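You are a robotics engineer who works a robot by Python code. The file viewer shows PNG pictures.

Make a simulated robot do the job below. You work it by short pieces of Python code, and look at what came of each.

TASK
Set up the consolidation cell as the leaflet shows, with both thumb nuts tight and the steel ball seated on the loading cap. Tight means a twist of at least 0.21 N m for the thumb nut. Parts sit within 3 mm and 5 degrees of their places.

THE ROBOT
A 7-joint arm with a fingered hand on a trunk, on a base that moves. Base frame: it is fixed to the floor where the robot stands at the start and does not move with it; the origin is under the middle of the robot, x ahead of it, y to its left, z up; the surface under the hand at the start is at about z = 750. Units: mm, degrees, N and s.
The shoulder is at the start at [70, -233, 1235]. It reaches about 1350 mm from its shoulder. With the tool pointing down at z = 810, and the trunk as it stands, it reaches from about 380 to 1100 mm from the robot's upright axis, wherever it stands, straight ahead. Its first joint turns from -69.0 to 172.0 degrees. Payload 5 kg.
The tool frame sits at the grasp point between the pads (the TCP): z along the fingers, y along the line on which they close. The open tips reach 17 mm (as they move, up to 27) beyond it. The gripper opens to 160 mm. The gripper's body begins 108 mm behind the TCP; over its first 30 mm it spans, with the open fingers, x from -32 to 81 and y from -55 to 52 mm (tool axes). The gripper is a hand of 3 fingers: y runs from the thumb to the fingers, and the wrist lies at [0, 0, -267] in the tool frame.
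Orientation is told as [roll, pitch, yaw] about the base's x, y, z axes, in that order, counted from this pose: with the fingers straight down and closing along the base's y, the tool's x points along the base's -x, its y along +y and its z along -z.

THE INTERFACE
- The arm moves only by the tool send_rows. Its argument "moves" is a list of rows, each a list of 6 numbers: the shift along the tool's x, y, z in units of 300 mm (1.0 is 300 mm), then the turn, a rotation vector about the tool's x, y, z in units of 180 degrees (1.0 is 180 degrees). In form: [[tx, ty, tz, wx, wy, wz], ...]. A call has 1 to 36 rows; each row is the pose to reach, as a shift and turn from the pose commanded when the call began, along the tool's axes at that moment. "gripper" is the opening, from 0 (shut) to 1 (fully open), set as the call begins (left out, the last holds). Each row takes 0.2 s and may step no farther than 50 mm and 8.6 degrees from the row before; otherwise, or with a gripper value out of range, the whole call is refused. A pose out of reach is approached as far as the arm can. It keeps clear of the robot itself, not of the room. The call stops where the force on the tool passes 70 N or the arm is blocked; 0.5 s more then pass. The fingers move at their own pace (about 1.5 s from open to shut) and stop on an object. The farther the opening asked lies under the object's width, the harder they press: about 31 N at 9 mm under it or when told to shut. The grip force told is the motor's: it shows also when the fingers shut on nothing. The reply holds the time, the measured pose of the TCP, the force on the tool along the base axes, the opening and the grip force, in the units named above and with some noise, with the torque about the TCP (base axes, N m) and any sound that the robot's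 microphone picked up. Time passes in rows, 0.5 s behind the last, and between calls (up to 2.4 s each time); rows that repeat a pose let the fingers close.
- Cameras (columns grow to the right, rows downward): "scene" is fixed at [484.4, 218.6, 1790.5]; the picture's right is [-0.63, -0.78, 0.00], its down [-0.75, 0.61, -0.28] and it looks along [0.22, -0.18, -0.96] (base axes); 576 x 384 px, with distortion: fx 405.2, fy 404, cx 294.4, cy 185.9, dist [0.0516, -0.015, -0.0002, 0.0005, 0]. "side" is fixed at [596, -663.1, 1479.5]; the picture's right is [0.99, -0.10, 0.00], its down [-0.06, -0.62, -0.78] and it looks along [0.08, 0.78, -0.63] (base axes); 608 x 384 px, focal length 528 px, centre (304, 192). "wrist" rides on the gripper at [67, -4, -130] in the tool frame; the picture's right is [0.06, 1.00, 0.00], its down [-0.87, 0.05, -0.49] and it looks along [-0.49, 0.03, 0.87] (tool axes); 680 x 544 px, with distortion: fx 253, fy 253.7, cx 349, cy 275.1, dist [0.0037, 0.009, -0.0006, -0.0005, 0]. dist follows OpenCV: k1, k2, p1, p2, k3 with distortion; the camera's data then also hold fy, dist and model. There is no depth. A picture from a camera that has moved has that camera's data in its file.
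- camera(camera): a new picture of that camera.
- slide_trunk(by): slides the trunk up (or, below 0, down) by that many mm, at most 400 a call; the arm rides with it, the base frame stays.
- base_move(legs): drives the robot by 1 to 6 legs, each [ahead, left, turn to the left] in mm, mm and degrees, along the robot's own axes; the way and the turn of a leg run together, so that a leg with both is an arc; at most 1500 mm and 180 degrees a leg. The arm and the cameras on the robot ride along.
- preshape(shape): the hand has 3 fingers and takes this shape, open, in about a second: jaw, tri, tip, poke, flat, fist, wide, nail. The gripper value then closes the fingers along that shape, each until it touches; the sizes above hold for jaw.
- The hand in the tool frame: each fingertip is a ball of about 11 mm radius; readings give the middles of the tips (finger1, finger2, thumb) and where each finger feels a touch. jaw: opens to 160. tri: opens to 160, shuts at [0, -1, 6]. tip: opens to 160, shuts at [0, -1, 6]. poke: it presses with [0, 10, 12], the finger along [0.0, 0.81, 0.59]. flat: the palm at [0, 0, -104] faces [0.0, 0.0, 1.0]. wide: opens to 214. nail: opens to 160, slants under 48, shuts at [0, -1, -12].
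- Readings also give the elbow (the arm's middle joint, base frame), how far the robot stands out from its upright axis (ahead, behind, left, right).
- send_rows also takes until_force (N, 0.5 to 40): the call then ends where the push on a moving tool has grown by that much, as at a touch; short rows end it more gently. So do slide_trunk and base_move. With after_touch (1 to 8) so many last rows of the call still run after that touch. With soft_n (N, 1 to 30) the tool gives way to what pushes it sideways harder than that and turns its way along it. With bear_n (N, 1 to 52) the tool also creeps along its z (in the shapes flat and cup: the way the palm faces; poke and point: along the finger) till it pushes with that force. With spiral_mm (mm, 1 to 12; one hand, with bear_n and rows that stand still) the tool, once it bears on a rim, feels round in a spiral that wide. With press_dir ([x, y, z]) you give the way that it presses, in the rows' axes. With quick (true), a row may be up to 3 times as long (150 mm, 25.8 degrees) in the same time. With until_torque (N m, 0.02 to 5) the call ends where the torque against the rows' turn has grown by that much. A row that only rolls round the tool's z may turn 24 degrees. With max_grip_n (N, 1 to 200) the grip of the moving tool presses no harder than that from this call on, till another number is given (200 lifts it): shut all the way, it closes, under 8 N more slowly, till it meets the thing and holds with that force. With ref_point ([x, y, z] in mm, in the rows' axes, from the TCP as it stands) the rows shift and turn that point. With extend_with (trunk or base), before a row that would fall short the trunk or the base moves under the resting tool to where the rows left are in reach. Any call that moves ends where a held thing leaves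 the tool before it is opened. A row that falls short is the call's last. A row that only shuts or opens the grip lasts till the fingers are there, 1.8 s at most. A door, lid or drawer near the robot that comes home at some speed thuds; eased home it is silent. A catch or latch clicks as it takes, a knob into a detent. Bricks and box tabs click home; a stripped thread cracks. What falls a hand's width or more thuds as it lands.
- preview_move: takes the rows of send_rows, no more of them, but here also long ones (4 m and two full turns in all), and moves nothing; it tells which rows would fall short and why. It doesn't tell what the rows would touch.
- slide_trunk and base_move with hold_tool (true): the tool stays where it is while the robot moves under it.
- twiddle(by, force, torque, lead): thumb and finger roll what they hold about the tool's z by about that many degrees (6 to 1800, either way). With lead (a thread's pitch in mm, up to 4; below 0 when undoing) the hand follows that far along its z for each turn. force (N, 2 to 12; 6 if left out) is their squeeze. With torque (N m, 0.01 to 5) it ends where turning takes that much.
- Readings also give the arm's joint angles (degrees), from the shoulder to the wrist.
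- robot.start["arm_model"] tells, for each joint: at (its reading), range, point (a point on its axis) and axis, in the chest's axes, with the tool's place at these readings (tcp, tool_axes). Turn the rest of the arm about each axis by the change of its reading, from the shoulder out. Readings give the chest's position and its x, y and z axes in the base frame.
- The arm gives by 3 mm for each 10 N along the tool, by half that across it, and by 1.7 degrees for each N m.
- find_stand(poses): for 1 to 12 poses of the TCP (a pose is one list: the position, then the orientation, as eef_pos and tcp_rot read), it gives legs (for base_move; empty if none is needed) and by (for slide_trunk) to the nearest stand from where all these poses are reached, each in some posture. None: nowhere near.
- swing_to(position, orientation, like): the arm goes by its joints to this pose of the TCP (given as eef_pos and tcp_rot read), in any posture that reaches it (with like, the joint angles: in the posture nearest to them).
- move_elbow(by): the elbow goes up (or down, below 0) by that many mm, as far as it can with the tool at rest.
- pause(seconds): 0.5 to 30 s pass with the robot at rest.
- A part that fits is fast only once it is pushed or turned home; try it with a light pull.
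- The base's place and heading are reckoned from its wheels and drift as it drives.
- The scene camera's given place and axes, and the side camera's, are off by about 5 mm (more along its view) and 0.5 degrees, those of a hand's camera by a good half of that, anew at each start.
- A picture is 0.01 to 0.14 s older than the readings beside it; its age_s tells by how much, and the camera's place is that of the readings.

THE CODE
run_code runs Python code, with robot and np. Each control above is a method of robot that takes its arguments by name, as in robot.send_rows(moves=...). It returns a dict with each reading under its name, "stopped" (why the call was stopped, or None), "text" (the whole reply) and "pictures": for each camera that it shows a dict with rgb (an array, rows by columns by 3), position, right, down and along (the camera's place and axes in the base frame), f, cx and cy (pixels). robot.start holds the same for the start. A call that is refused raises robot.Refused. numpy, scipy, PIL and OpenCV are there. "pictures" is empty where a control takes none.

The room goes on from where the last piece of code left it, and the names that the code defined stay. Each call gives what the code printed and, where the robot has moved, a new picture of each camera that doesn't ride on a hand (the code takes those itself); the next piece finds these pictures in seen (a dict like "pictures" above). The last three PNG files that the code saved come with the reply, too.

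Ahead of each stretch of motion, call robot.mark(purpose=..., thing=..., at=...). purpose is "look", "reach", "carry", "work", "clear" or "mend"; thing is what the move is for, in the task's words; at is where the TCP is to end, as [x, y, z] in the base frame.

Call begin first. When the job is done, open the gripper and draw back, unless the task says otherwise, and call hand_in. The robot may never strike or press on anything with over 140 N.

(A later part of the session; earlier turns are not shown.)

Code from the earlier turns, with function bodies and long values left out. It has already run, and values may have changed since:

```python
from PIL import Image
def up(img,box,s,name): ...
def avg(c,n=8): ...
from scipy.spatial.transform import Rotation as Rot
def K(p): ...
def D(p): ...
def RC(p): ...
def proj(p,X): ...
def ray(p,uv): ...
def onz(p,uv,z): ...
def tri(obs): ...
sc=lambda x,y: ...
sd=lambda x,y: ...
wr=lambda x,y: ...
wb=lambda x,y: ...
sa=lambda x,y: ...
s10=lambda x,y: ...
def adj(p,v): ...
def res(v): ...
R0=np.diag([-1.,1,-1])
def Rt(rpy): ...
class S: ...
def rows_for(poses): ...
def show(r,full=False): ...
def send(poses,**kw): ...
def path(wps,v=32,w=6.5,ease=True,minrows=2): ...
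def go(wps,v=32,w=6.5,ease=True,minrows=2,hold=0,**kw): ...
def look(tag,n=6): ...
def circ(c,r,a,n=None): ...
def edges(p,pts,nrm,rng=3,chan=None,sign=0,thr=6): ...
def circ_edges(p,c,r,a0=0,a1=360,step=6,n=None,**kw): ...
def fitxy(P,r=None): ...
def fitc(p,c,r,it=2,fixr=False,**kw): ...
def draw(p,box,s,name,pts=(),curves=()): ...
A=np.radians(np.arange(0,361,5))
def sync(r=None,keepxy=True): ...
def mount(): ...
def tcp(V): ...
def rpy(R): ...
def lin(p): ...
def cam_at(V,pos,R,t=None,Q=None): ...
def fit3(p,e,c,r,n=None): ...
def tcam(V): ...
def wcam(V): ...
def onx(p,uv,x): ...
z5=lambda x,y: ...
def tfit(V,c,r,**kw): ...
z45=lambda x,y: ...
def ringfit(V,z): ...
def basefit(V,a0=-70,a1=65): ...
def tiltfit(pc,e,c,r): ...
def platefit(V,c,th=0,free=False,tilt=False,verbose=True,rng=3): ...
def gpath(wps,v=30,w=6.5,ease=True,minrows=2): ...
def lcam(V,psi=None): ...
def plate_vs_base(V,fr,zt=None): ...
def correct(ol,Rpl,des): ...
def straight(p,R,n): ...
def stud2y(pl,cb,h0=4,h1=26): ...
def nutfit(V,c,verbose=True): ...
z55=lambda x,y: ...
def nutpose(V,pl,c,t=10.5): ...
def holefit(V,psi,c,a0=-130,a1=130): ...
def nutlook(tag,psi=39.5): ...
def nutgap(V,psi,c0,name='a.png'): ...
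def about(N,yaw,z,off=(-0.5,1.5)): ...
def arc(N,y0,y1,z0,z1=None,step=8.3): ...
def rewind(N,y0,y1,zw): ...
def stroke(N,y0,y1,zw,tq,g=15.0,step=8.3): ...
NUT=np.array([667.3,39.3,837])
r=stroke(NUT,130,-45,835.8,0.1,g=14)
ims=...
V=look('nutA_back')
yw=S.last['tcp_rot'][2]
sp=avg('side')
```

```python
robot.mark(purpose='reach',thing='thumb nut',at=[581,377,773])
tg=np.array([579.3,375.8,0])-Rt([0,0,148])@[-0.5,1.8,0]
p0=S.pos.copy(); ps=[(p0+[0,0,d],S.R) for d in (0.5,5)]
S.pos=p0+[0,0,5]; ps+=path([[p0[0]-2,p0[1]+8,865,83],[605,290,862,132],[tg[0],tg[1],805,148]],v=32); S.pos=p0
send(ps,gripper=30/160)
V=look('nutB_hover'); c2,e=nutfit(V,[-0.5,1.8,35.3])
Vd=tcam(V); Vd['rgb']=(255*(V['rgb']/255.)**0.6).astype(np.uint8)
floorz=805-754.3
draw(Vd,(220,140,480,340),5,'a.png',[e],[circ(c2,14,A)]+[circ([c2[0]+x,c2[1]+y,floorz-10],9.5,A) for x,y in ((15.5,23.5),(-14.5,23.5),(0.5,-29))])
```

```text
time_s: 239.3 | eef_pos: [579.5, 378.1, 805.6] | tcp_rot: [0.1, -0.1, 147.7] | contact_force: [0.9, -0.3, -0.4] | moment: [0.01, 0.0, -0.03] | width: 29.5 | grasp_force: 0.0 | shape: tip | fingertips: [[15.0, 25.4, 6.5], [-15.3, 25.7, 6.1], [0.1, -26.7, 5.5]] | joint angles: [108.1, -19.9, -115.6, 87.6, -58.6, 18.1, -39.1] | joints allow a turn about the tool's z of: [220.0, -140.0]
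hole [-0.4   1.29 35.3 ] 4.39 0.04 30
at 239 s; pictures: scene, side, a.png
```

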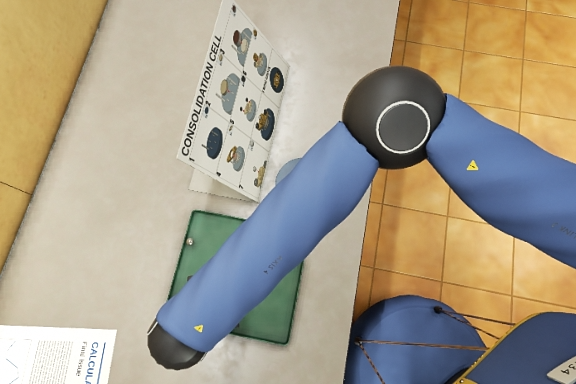

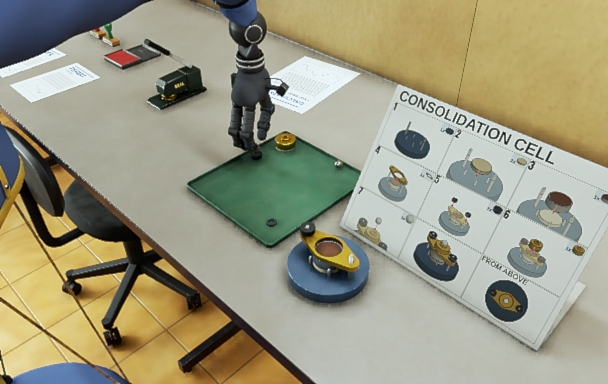

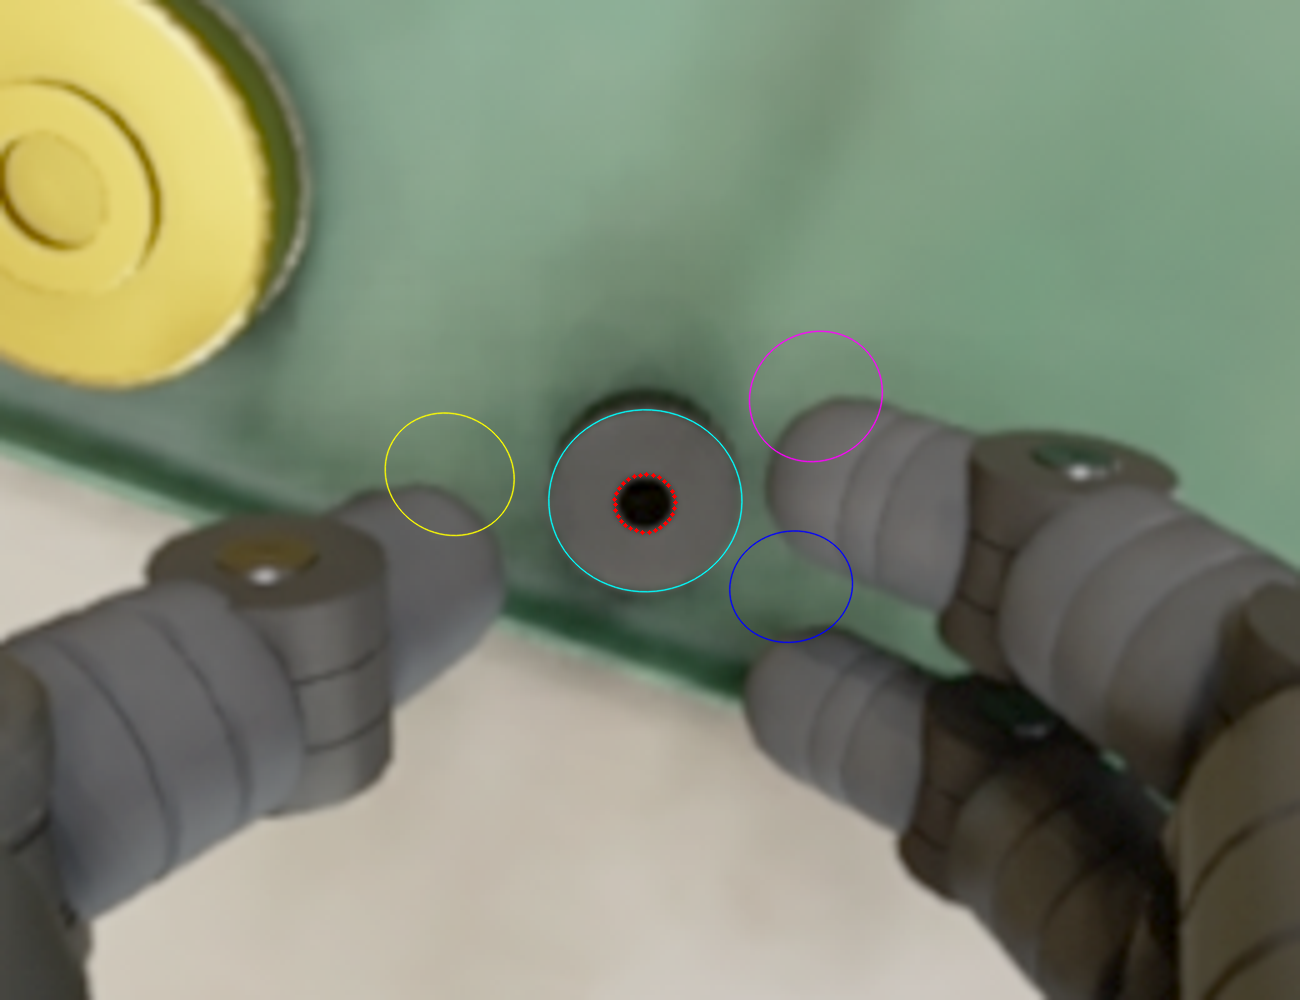

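```python
d=S.R@np.array([-0.2,-0.6,0]); p=S.pos+d
go([[p[0],p[1],775.5,148]],v=10)
go([[p[0],p[1],768,148]],v=2,ease=False,until_force=2.0)
sync()
go([[*S.pos,148]],minrows=2,gripper=15/160)
V=look('nutB_grip'); c2,e=nutfit(V,[0,2,2.8])
robot.mark(purpose='carry',thing='thumb nut',at=[734,-39,841])
p0=S.pos.copy()
send([(p0+[0,0,d],S.R) for d in (2,7,16)])
V=look('nutB_lift')
Vd=tcam(V); Vd['rgb']=(255*(V['rgb']/255.)**0.6).astype(np.uint8)
draw(Vd,(280,180,420,320),9,'a.png',[e],[circ(c2,14,A),circ(c2+[0,0,10],14,A)])
```

```text
time_s: 240.6 | eef_pos: [580.3, 379.0, 775.9] | tcp_rot: [0.2, -0.1, 147.7] | contact_force: [0.2, 0.3, -0.7] | moment: [-0.02, 0.01, -0.01] | width: 29.5 | grasp_force: 0.0 | shape: tip | fingertips: [[15.0, 25.4, 6.5], [-15.3, 25.7, 6.1], [0.1, -26.7, 5.5]] | joint angles: [103.6, -19.8, -114.9, 86.0, -61.3, 14.6, -41.1] | joints allow a turn about the tool's z of: [220.0, -130.0]
time_s: 241.9 | eef_pos: [581.4, 377.5, 773.4] | tcp_rot: [0.1, -0.1, 147.7] | contact_force: [0.9, -0.9, 0.7] | moment: [0.01, -0.01, 0.01] | width: 29.7 | grasp_force: 0.0 | shape: tip | fingertips: [[15.0, 25.4, 6.5], [-15.3, 25.7, 6.1], [0.1, -26.7, 5.5]] | touch: [-, -, [1.4, -30.7, 19.4]] | joint angles: [103.3, -19.8, -115.1, 86.0, -61.1, 14.3, -41.1] | joints allow a turn about the tool's z of: [220.0, -130.0] | stopped in row 4: the force on the tool changed by as much as was asked; the commanded pose now lies on the row's line, as far along as the tool got
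time_s: 243.2 | eef_pos: [581.3, 377.5, 773.0] | tcp_rot: [0.1, -0.1, 147.7] | contact_force: [-0.1, 0.1, -0.5] | mean force: [0.01, 0.29, 0.57] | moment: [0.02, 0.0, -0.01] | width: 18.3 | grasp_force: 13.9 | shape: tip | fingertips: [[15.1, 16.5, 5.4], [-14.9, 21.0, 6.1], [-0.4, -18.8, 4.1]] | touch: [[11.6, 11.6, 5.3], [-10.1, 15.2, 5.8], [-0.8, -9.1, 4.4]] | joint angles: [103.3, -19.8, -115.1, 85.9, -61.1, 14.4, -41.1] | joints allow a turn about the tool's z of: [220.0, -130.0]
hole [-0.44  4.85  2.8 ] 4.35 0.07 30
time_s: 244.3 | eef_pos: [579.9, 378.6, 789.4] | tcp_rot: [0.1, -0.1, 147.7] | contact_force: [0.3, -0.8, -0.6] | moment: [-0.05, -0.01, 0.0] | width: 17.0 | grasp_force: 9.7 | shape: tip | fingertips: [[15.1, 16.5, 5.4], [-15.4, 19.1, 7.0], [0.2, -19.6, 3.9]] | touch: [[11.2, 12.7, 4.9], [-9.2, 14.9, 5.9], [0.4, -9.5, 4.8]] | joint angles: [104.4, -19.5, -114.0, 86.4, -61.8, 15.2, -41.0] | joints allow a turn about the tool's z of: [220.0, -130.0]
at 244 s; pictures: scene, side, a.png
```

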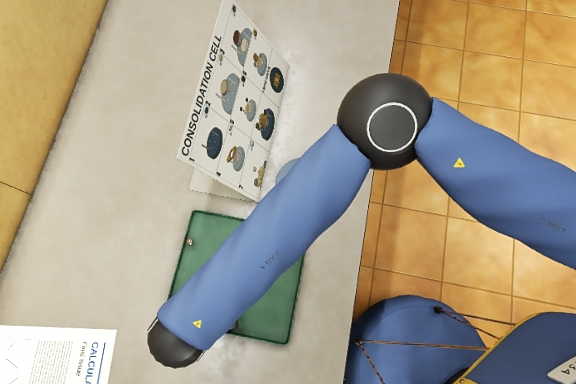

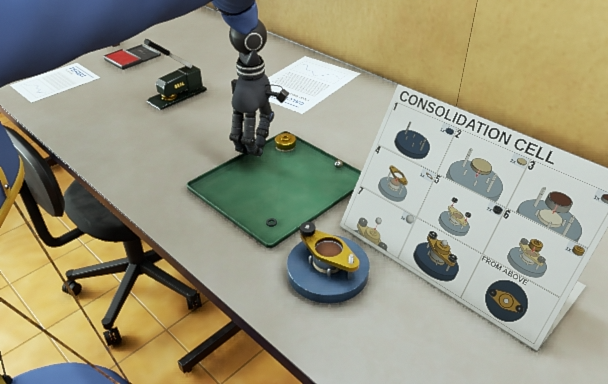

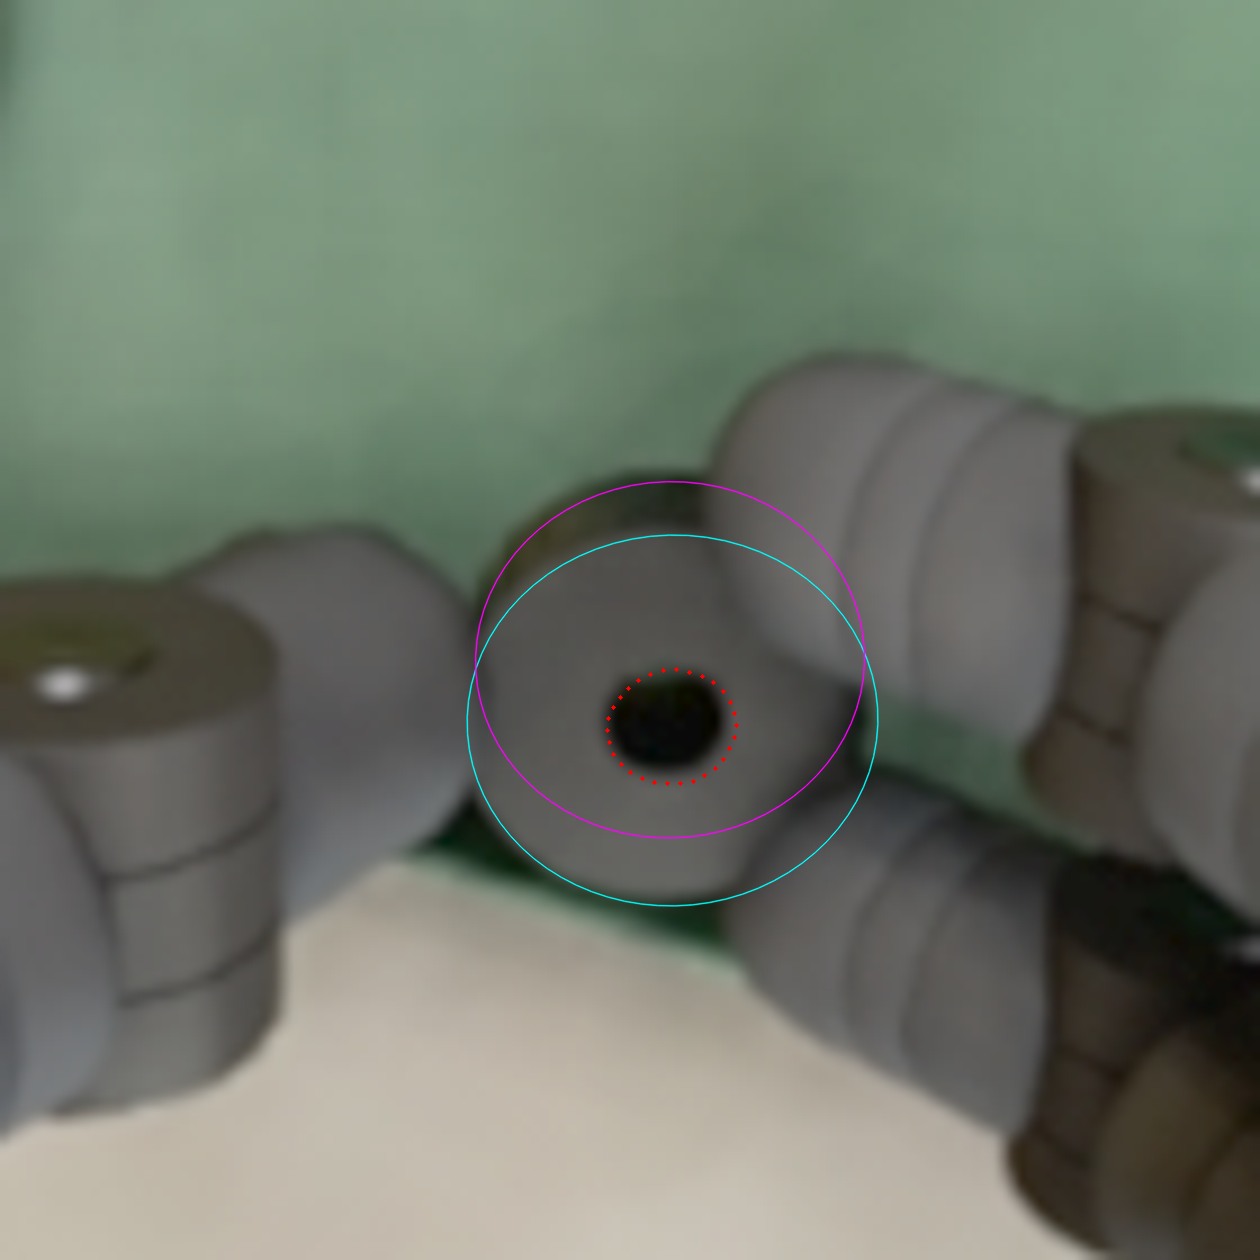

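```python
print(nutfit(V,[0,4.3,4])[0])
show(robot.pause(seconds=1.0))
V2_=look('nutB_lift2'); c2,e=nutfit(V2_,[0,4.3,4])
Vd=tcam(V2_); Vd['rgb']=(255*(V2_['rgb']/255.)**0.6).astype(np.uint8)
draw(Vd,(280,180,420,320),9,'a.png',[e],[circ(c2,14,A),circ(c2+[0,0,10],14,A)])
```

```text
hole [-0.66  4.42  4.  ] 4.34 0.13 30
[-0.66097523  4.41608823  4.        ]
time_s: 245.3 | eef_pos: [580.3, 377.3, 790.2] | tcp_rot: [0.1, -0.1, 147.7] | contact_force: [-0.5, 0.6, -0.6] | mean force: [0.1, -0.35, -0.19] | moment: [0.03, -0.02, -0.01] | width: 17.6 | grasp_force: 9.3 | shape: tip | fingertips: [[14.9, 17.6, 6.5], [-15.1, 21.0, 5.6], [0.2, -19.6, 3.9]] | touch: [[11.6, 13.4, 6.2], [-9.3, 14.9, 6.2], [-0.6, -9.8, 5.3]] | joint angles: [104.4, -19.5, -114.0, 86.4, -61.9, 15.2, -41.0]
hole [-0.67  4.6   4.  ] 4.3 0.28 30
at 245 s; pictures: scene, side, a.png
```

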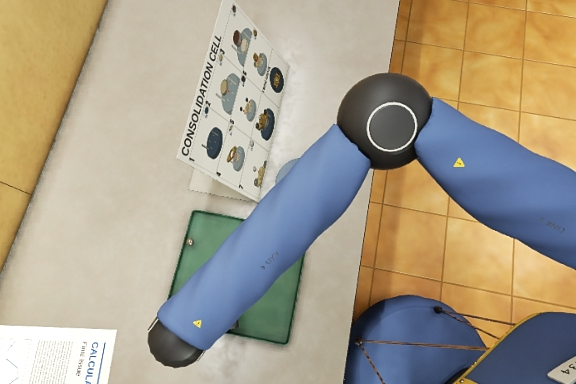

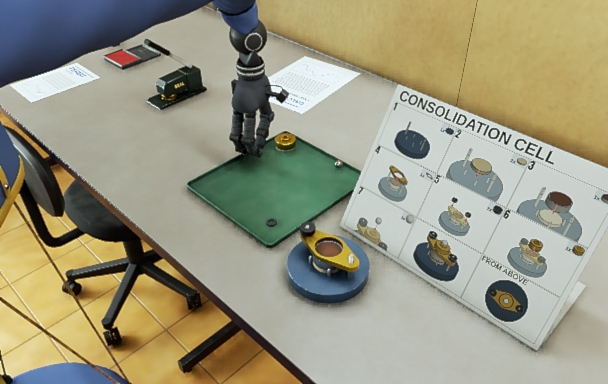

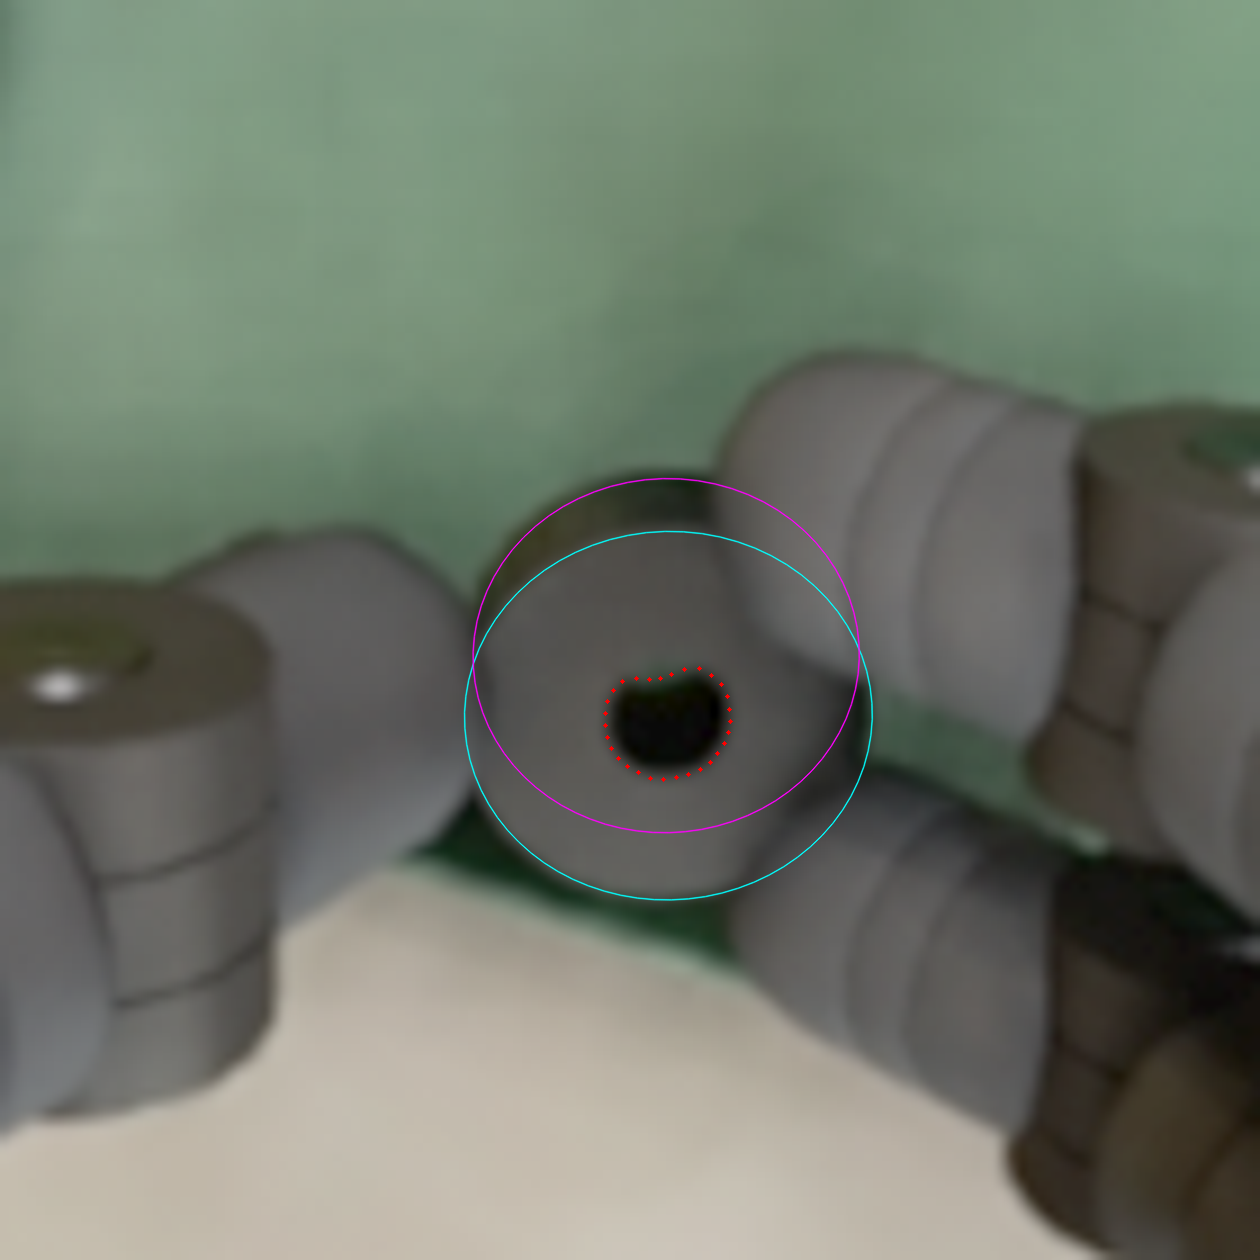

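```python
def yaw_of(R): return Rot.from_matrix(R@R0).as_euler('xyz',degrees=True)[2]
def send(poses,**kw):
    r=robot.send_rows(moves=rows_for(poses),**kw)
    y=S.yaw
    for p,R in poses: y+=(yaw_of(R)-y+180)%360-180
    S.pos=np.array(poses[-1][0],float); S.R=poses[-1][1]; S.yaw=y
    return show(r)
ST2=np.array([733.4,-40.9,834])
tg=ST2-Rt([0,0,215])@[-0.7,4.5,0]
go([[590,345,840,152],[665,110,895,190],[tg[0],tg[1],898,215]],v=28)
V=look('nutB_over')
Vd=tcam(V); Vd['rgb']=(255*(V['rgb']/255.)**0.7).astype(np.uint8)
draw(Vd,(200,130,450,330),5.5,'a.png')
```

```text
time_s: 250.7 | eef_pos: [730.1, -37.2, 898.6] | tcp_rot: [0.4, 0.2, -145.2] | contact_force: [0.3, -0.9, 0.8] | moment: [0.01, 0.0, -0.01] | width: 18.2 | grasp_force: 7.1 | shape: tip | fingertips: [[15.6, 16.9, 5.2], [-15.3, 19.8, 6.6], [0.2, -19.6, 3.9]] | touch: [[11.0, 13.1, 5.2], [-9.3, 14.1, 6.2], [2.0, -9.3, 4.5]] | joint angles: [120.7, 16.9, -128.6, 107.2, -54.7, 19.4, -128.3] | joints allow a turn about the tool's z of: [310.0, -50.0]
at 251 s; pictures: scene, side, a.png
```

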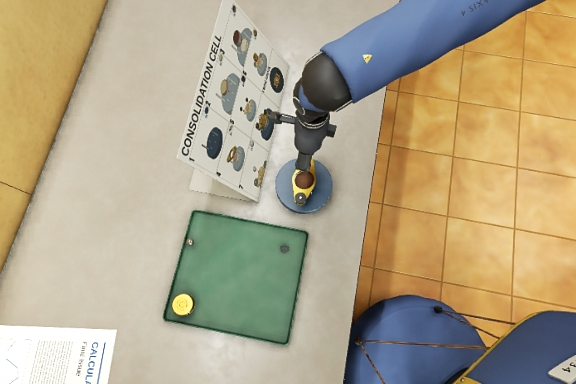

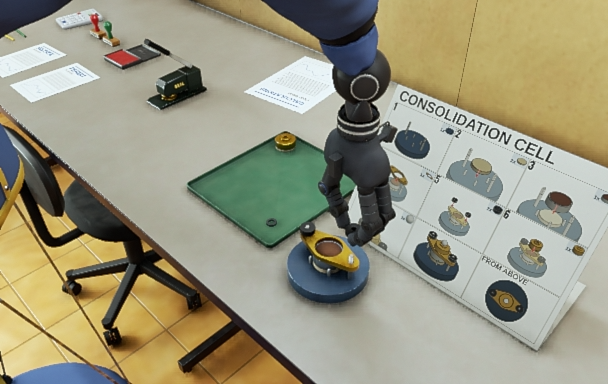

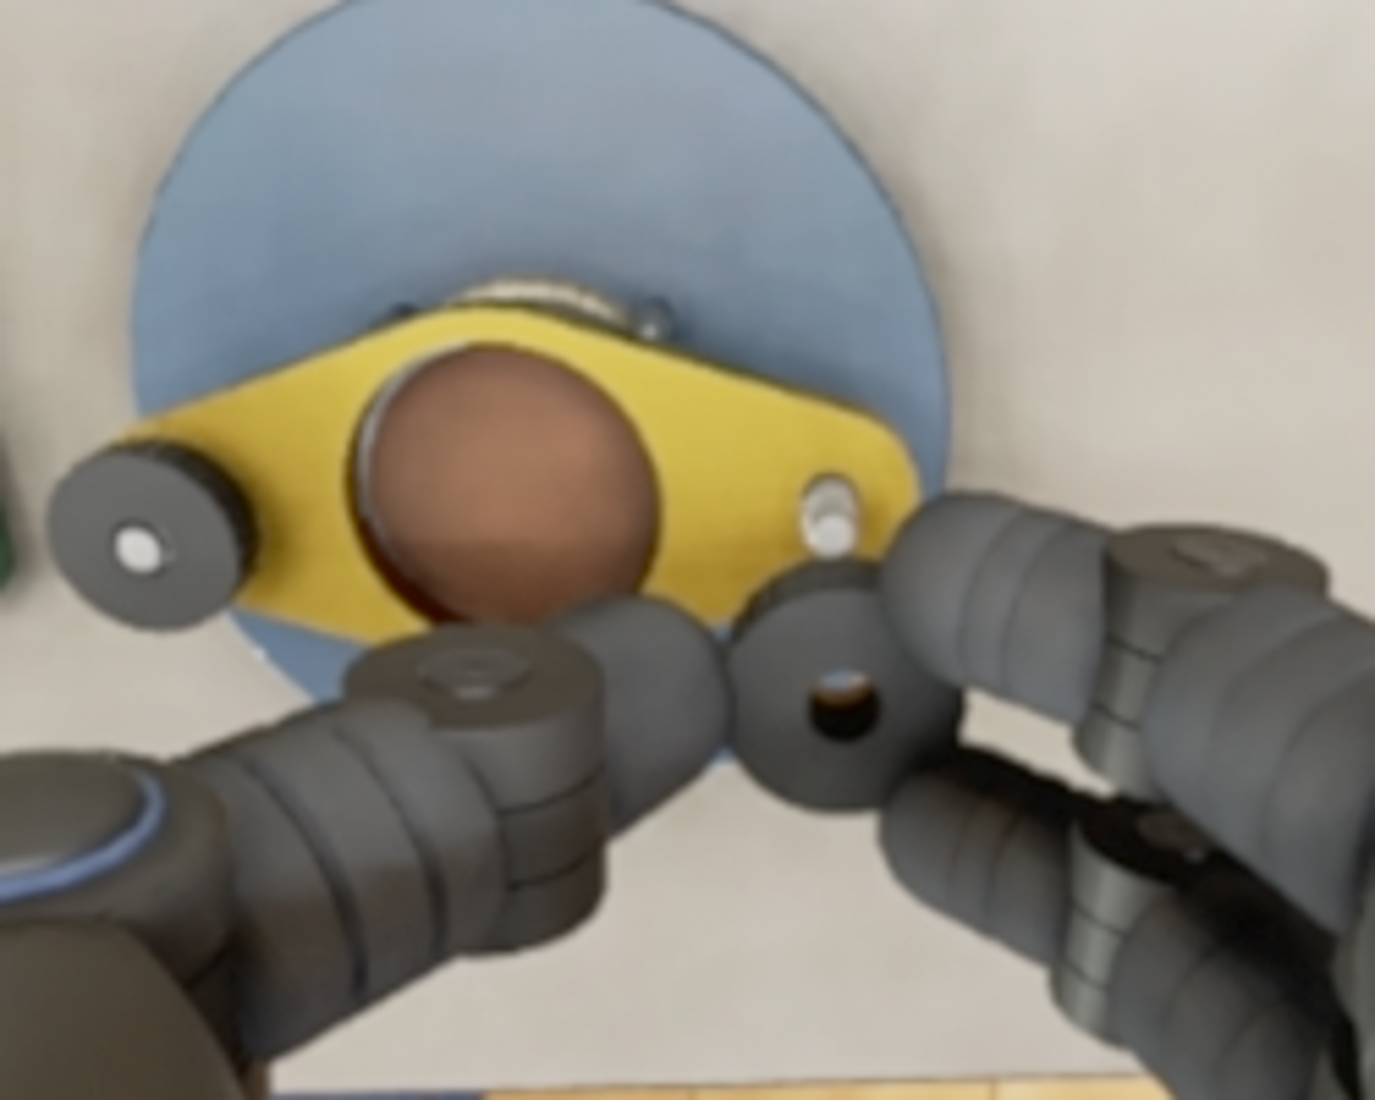

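```python
pl,cb,cH,eb=holefit(V,215,[-4,-47,81.5],-130,130)
plg=dict(pl); plg['rgb']=V['rgb'].astype(float)
cs=[];ee=[]
for uv in (z55(830,537),z55(138,550)):
    c=onz(pl,uv,cH[2]-17.2)[0]; c2,r2,sd_,e=fitc(plg,c,3.1,it=3,rng=1.5,step=15,thr=3,chan=[0,0,1],sign=-1); print('stud',c.round(2),c2.round(2),round(r2,2),round(sd_,2),len(e)); cs.append(c2); ee.append(e)
print(np.linalg.norm(cs[0]-cs[1]),(cs[0]+cs[1])/2)
for z in (3,4,5):
    w,s_,En=nutpose(V,pl,[-0.6,4.5,z]); print(w.round(2),round(s_,2))
Vd=dict(pl); Vd['rgb']=(255*(V['rgb']/255.)**0.7).astype(np.uint8)
draw(Vd,(310,200,400,290),13,'a.png',[*En,ee[0]],[circ(cs[0],4,A),circ(cs[0]+[0,0,17.2],4,A),circ([w[0],w[1],w[2]+15.5],4.2,A)])
```

```text
big hole [ -3.79 -48.62  81.5 ] 25.61 [ -3.47 -48.42  80.54] 0.13 85
stud [ 0.21  3.24 63.34] [ 0.31  3.41 63.34] 3.21 0.36 23
stud [ -7.74 -99.68  63.34] [ -7.78 -99.6   63.34] 3.02 0.08 24
103.32648046950474 [ -3.73265094 -48.09781361  63.33713504]
[ 0.72  4.02  3.   13.94 11.91  4.31] 0.17
[ 0.26  4.08  4.   14.04 11.97  4.35] 0.16
[-0.23  4.12  5.   14.14 12.08  4.38] 0.16
at 251 s; pictures: a.png
```

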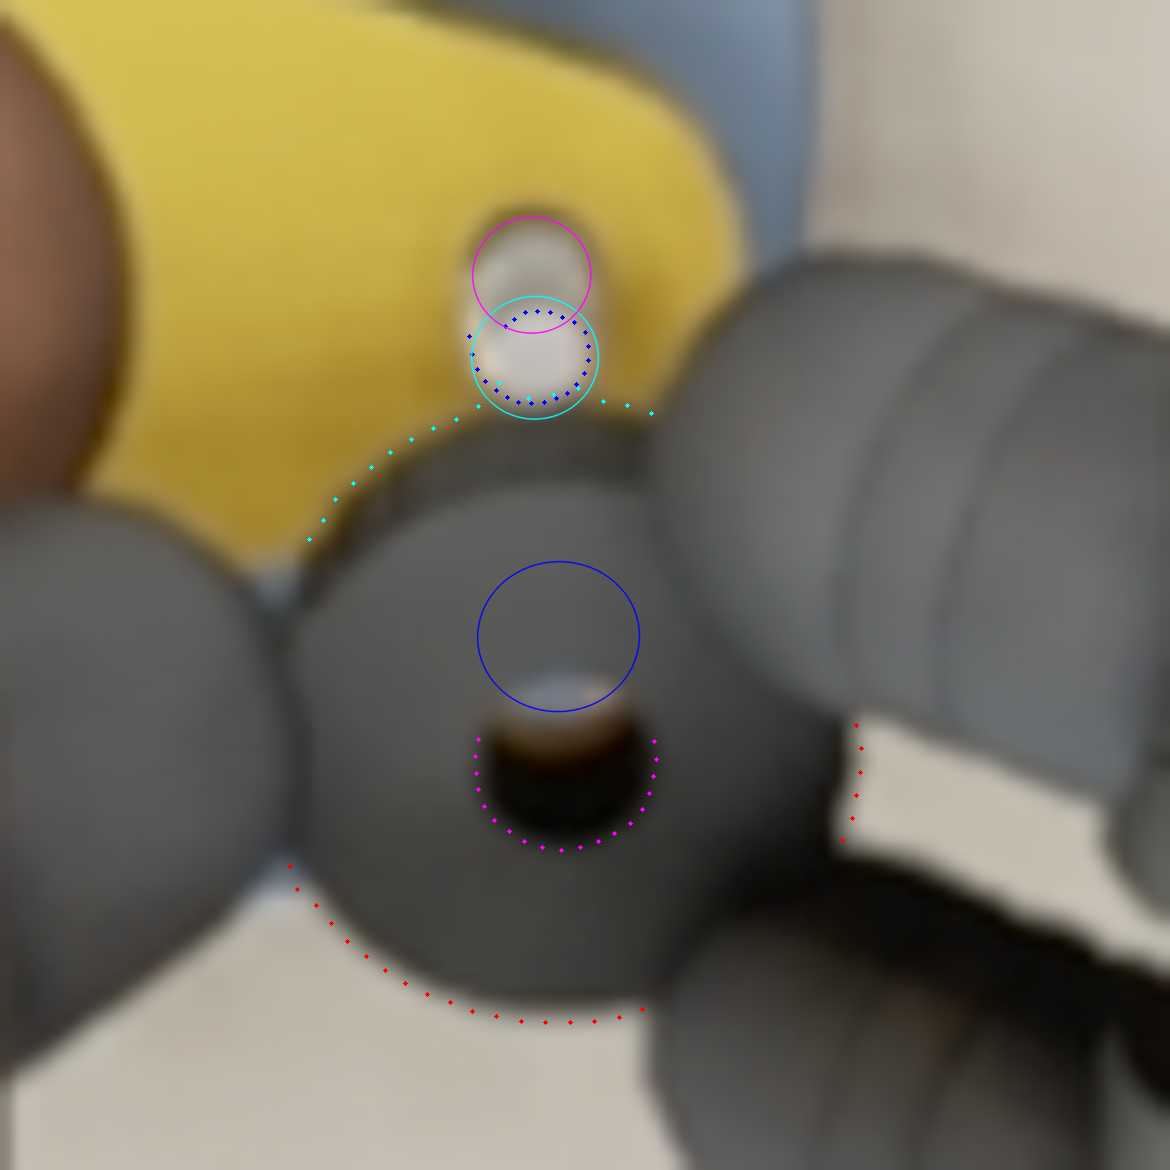

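```python
L=Rt([0,0,215]); p=S.pos+L@np.array([-0.6,-0.55,40.5])
go([[*p,215]],v=12)
z0=S.pos[2]
ps=[(np.array([p[0],p[1],z0-d]),S.R) for d in np.arange(1.5,21.1,1.5)]
send(ps,until_force=3.0)
V=look('nutB_touch')
pl,cb,cH2,eb=holefit(V,215,[-3.5,-48,V['eef'][2]-817],-100,40)
cs,g=nutgap(V,215,[0,4],'a.png')
sp=avg('side'); up((255*(sp['rgb']/255.)**0.7).astype(np.uint8),(290,200,390,300),10,'b.png')
```

```text
time_s: 252.1 | eef_pos: [730.1, -35.9, 857.9] | tcp_rot: [0.3, 0.1, -145.2] | contact_force: [-0.2, 0.1, 0.1] | moment: [-0.03, -0.01, 0.04] | width: 18.1 | grasp_force: 7.4 | shape: tip | fingertips: [[15.6, 16.9, 5.2], [-15.3, 19.8, 6.6], [0.2, -19.6, 3.9]] | touch: [[10.7, 12.9, 4.5], [-8.6, 14.2, 6.0], [1.4, -10.5, 4.8]] | joint angles: [115.5, 17.7, -126.5, 106.5, -56.8, 15.2, -129.3] | joints allow a turn about the tool's z of: [310.0, -50.0]
time_s: 255.3 | eef_pos: [730.7, -37.0, 839.7] | tcp_rot: [0.0, 0.2, -145.3] | contact_force: [0.3, -0.2, -0.5] | moment: [0.02, -0.01, 0.01] | width: 17.1 | grasp_force: 6.8 | shape: tip | fingertips: [[15.4, 18.5, 5.7], [-15.3, 19.8, 6.6], [0.2, -19.6, 3.9]] | touch: [[11.3, 14.0, 6.0], [-9.6, 14.3, 6.4], [1.7, -8.8, 3.7]] | joint angles: [114.2, 17.7, -126.9, 106.1, -56.3, 14.2, -129.6] | joints allow a turn about the tool's z of: [310.0, -50.0] | stopped in row 14: the force on the tool changed by as much as was asked; the commanded pose now lies on the row's line, as far along as the tool got
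big hole [ -2.44 -47.92  22.7 ] 25.59 [ -2.2  -47.77  22.17] 0.09 47
stud [1.43 4.18 5.7 ] 3.02 nut top below stud top by -3.18 dy -0.18 0.49 32
at 255 s; pictures: scene, side, a.png, b.png
```

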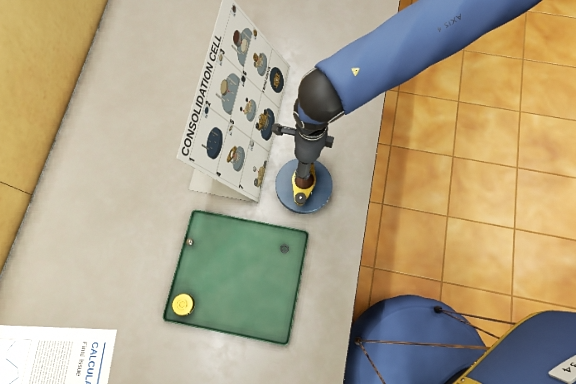

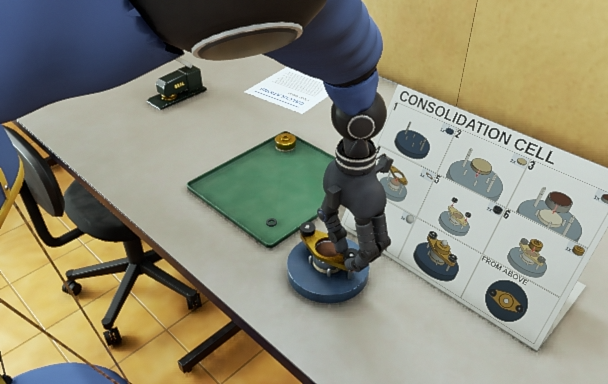

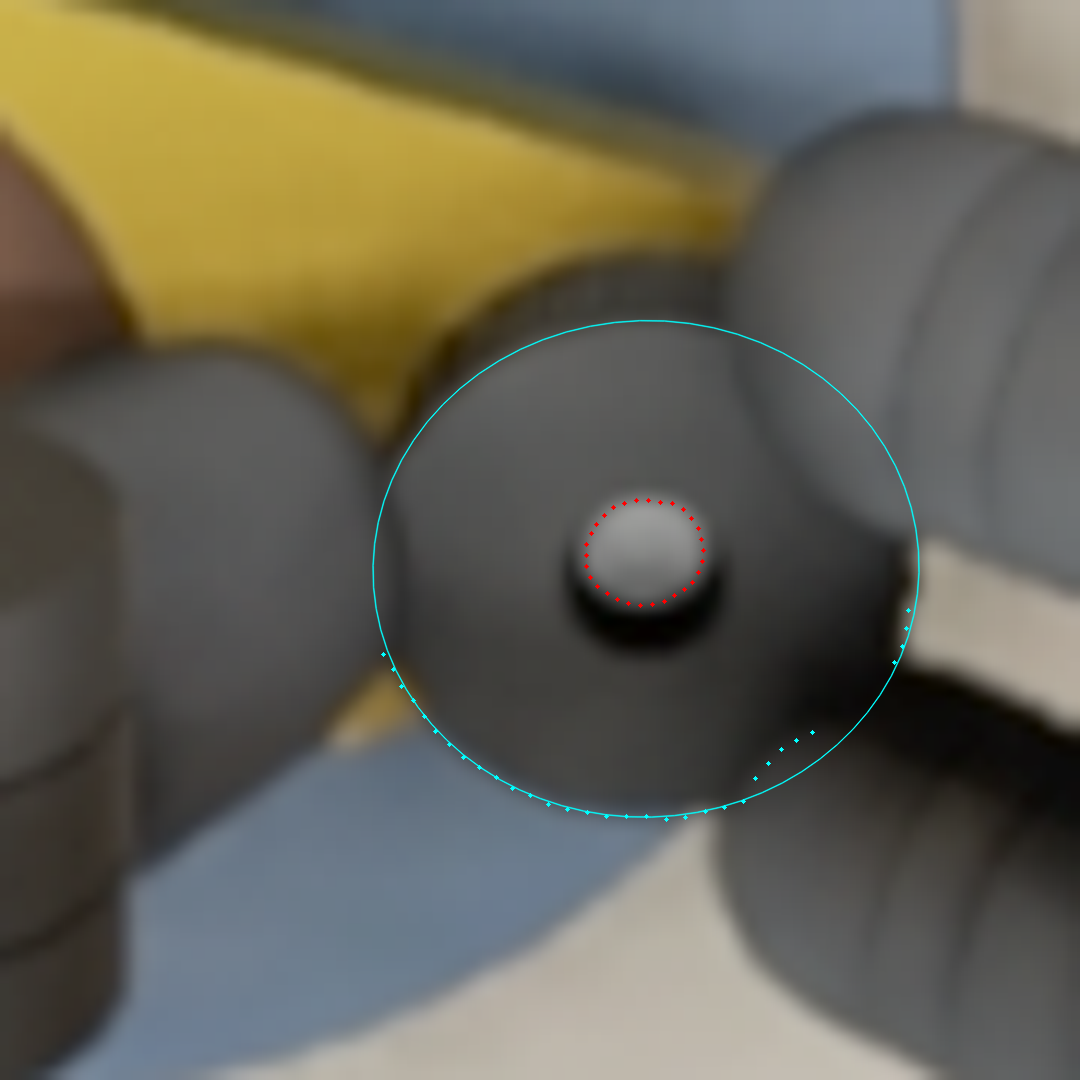

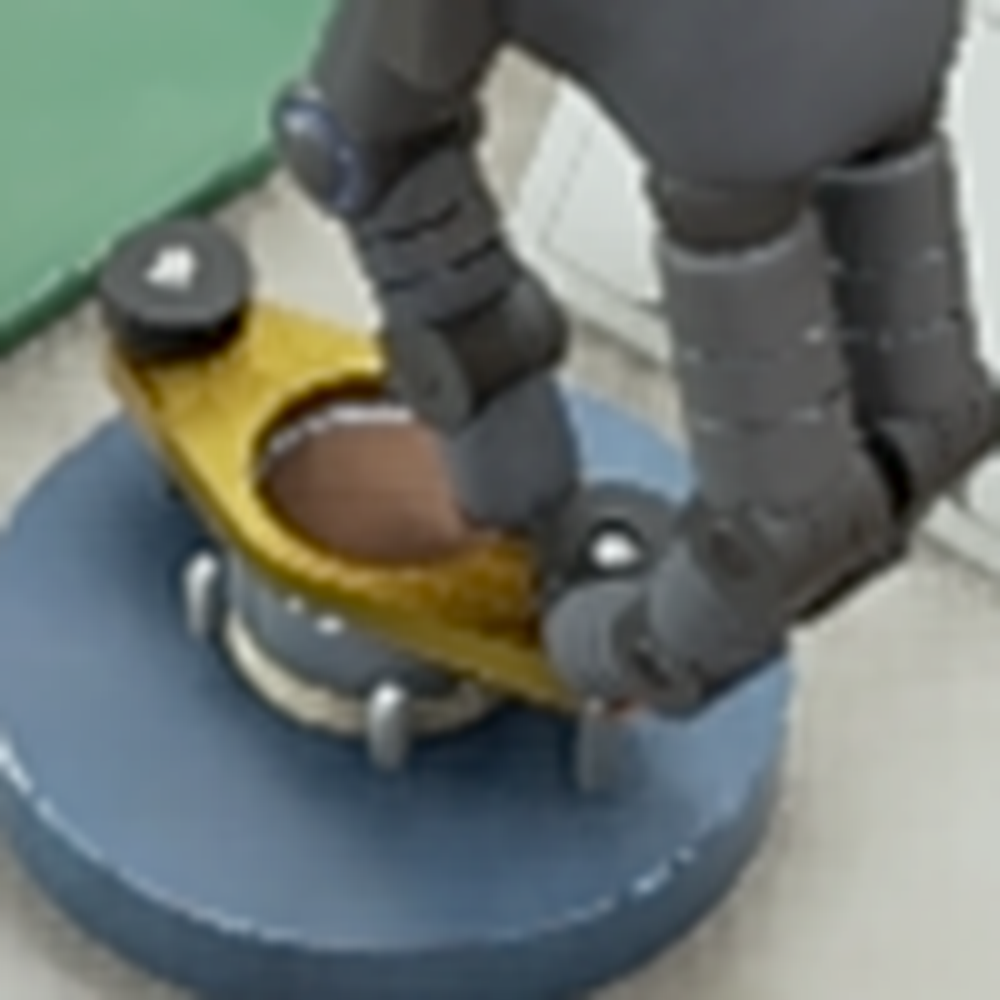

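```python
def roll(deg,off,dz0=0,dz1=0,step=18,lead_in=True,**kw):
    """turn by deg clockwise (seen from above) about the point off of the tool; dz0, dz1: mm down in the first and last row"""
    sg=np.sign(deg); a=[8.0]; n=int(np.ceil((abs(deg)-16)/step)); a+=list(8+(abs(deg)-16)*np.arange(1,n+1)/n)+[abs(deg)]
    rows=[[0,0,(dz0+(dz1 if i==len(a)-1 else 0))/300,0,0,float(sg*x/180)] for i,x in enumerate(a)]
    r=robot.send_rows(moves=rows,ref_point=[float(off[0]),float(off[1]),0.0],**kw)
    N=S.pos+S.R@np.array([off[0],off[1],0]); S.yaw-=deg; S.R=Rt([0,0,S.yaw])
    S.pos=N-S.R@np.array([off[0],off[1],0])-[0,0,dz0+dz1]
    return show(r)
sync()
robot.mark(purpose='work',thing='thumb nut',at=[731,-42,839])
try:
    r=roll(270,(1.5,4.15),0.6,0.4,until_torque=0.12)
    V=look('nutB_w1'); cs,g=nutgap(V,S.yaw,[1,4],'a.png')
except robot.Refused as ex: print('refused',ex)
```

```text
time_s: 259.4 | eef_pos: [729.9, -43.7, 839.2] | tcp_rot: [-0.2, 0.2, -55.4] | contact_force: [0.0, -2.5, -0.2] | moment: [0.01, -0.03, -0.01] | width: 17.1 | grasp_force: 10.3 | shape: tip | fingertips: [[14.6, 16.7, 5.8], [-14.9, 19.0, 4.9], [0.0, -18.7, 5.5]] | touch: [[11.0, 13.3, 6.8], [-10.2, 13.7, 6.2], [1.4, -10.3, 4.9]] | joint angles: [104.9, 23.0, -112.8, 104.7, -70.5, 8.9, 135.8] | joints allow a turn about the tool's z of: [40.0, -320.0]
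stud [1.54 3.44 5.2 ] 3.17 nut top below stud top by -2.15 dy -0.16 0.89 36
at 260 s; pictures: scene, side, a.png
```

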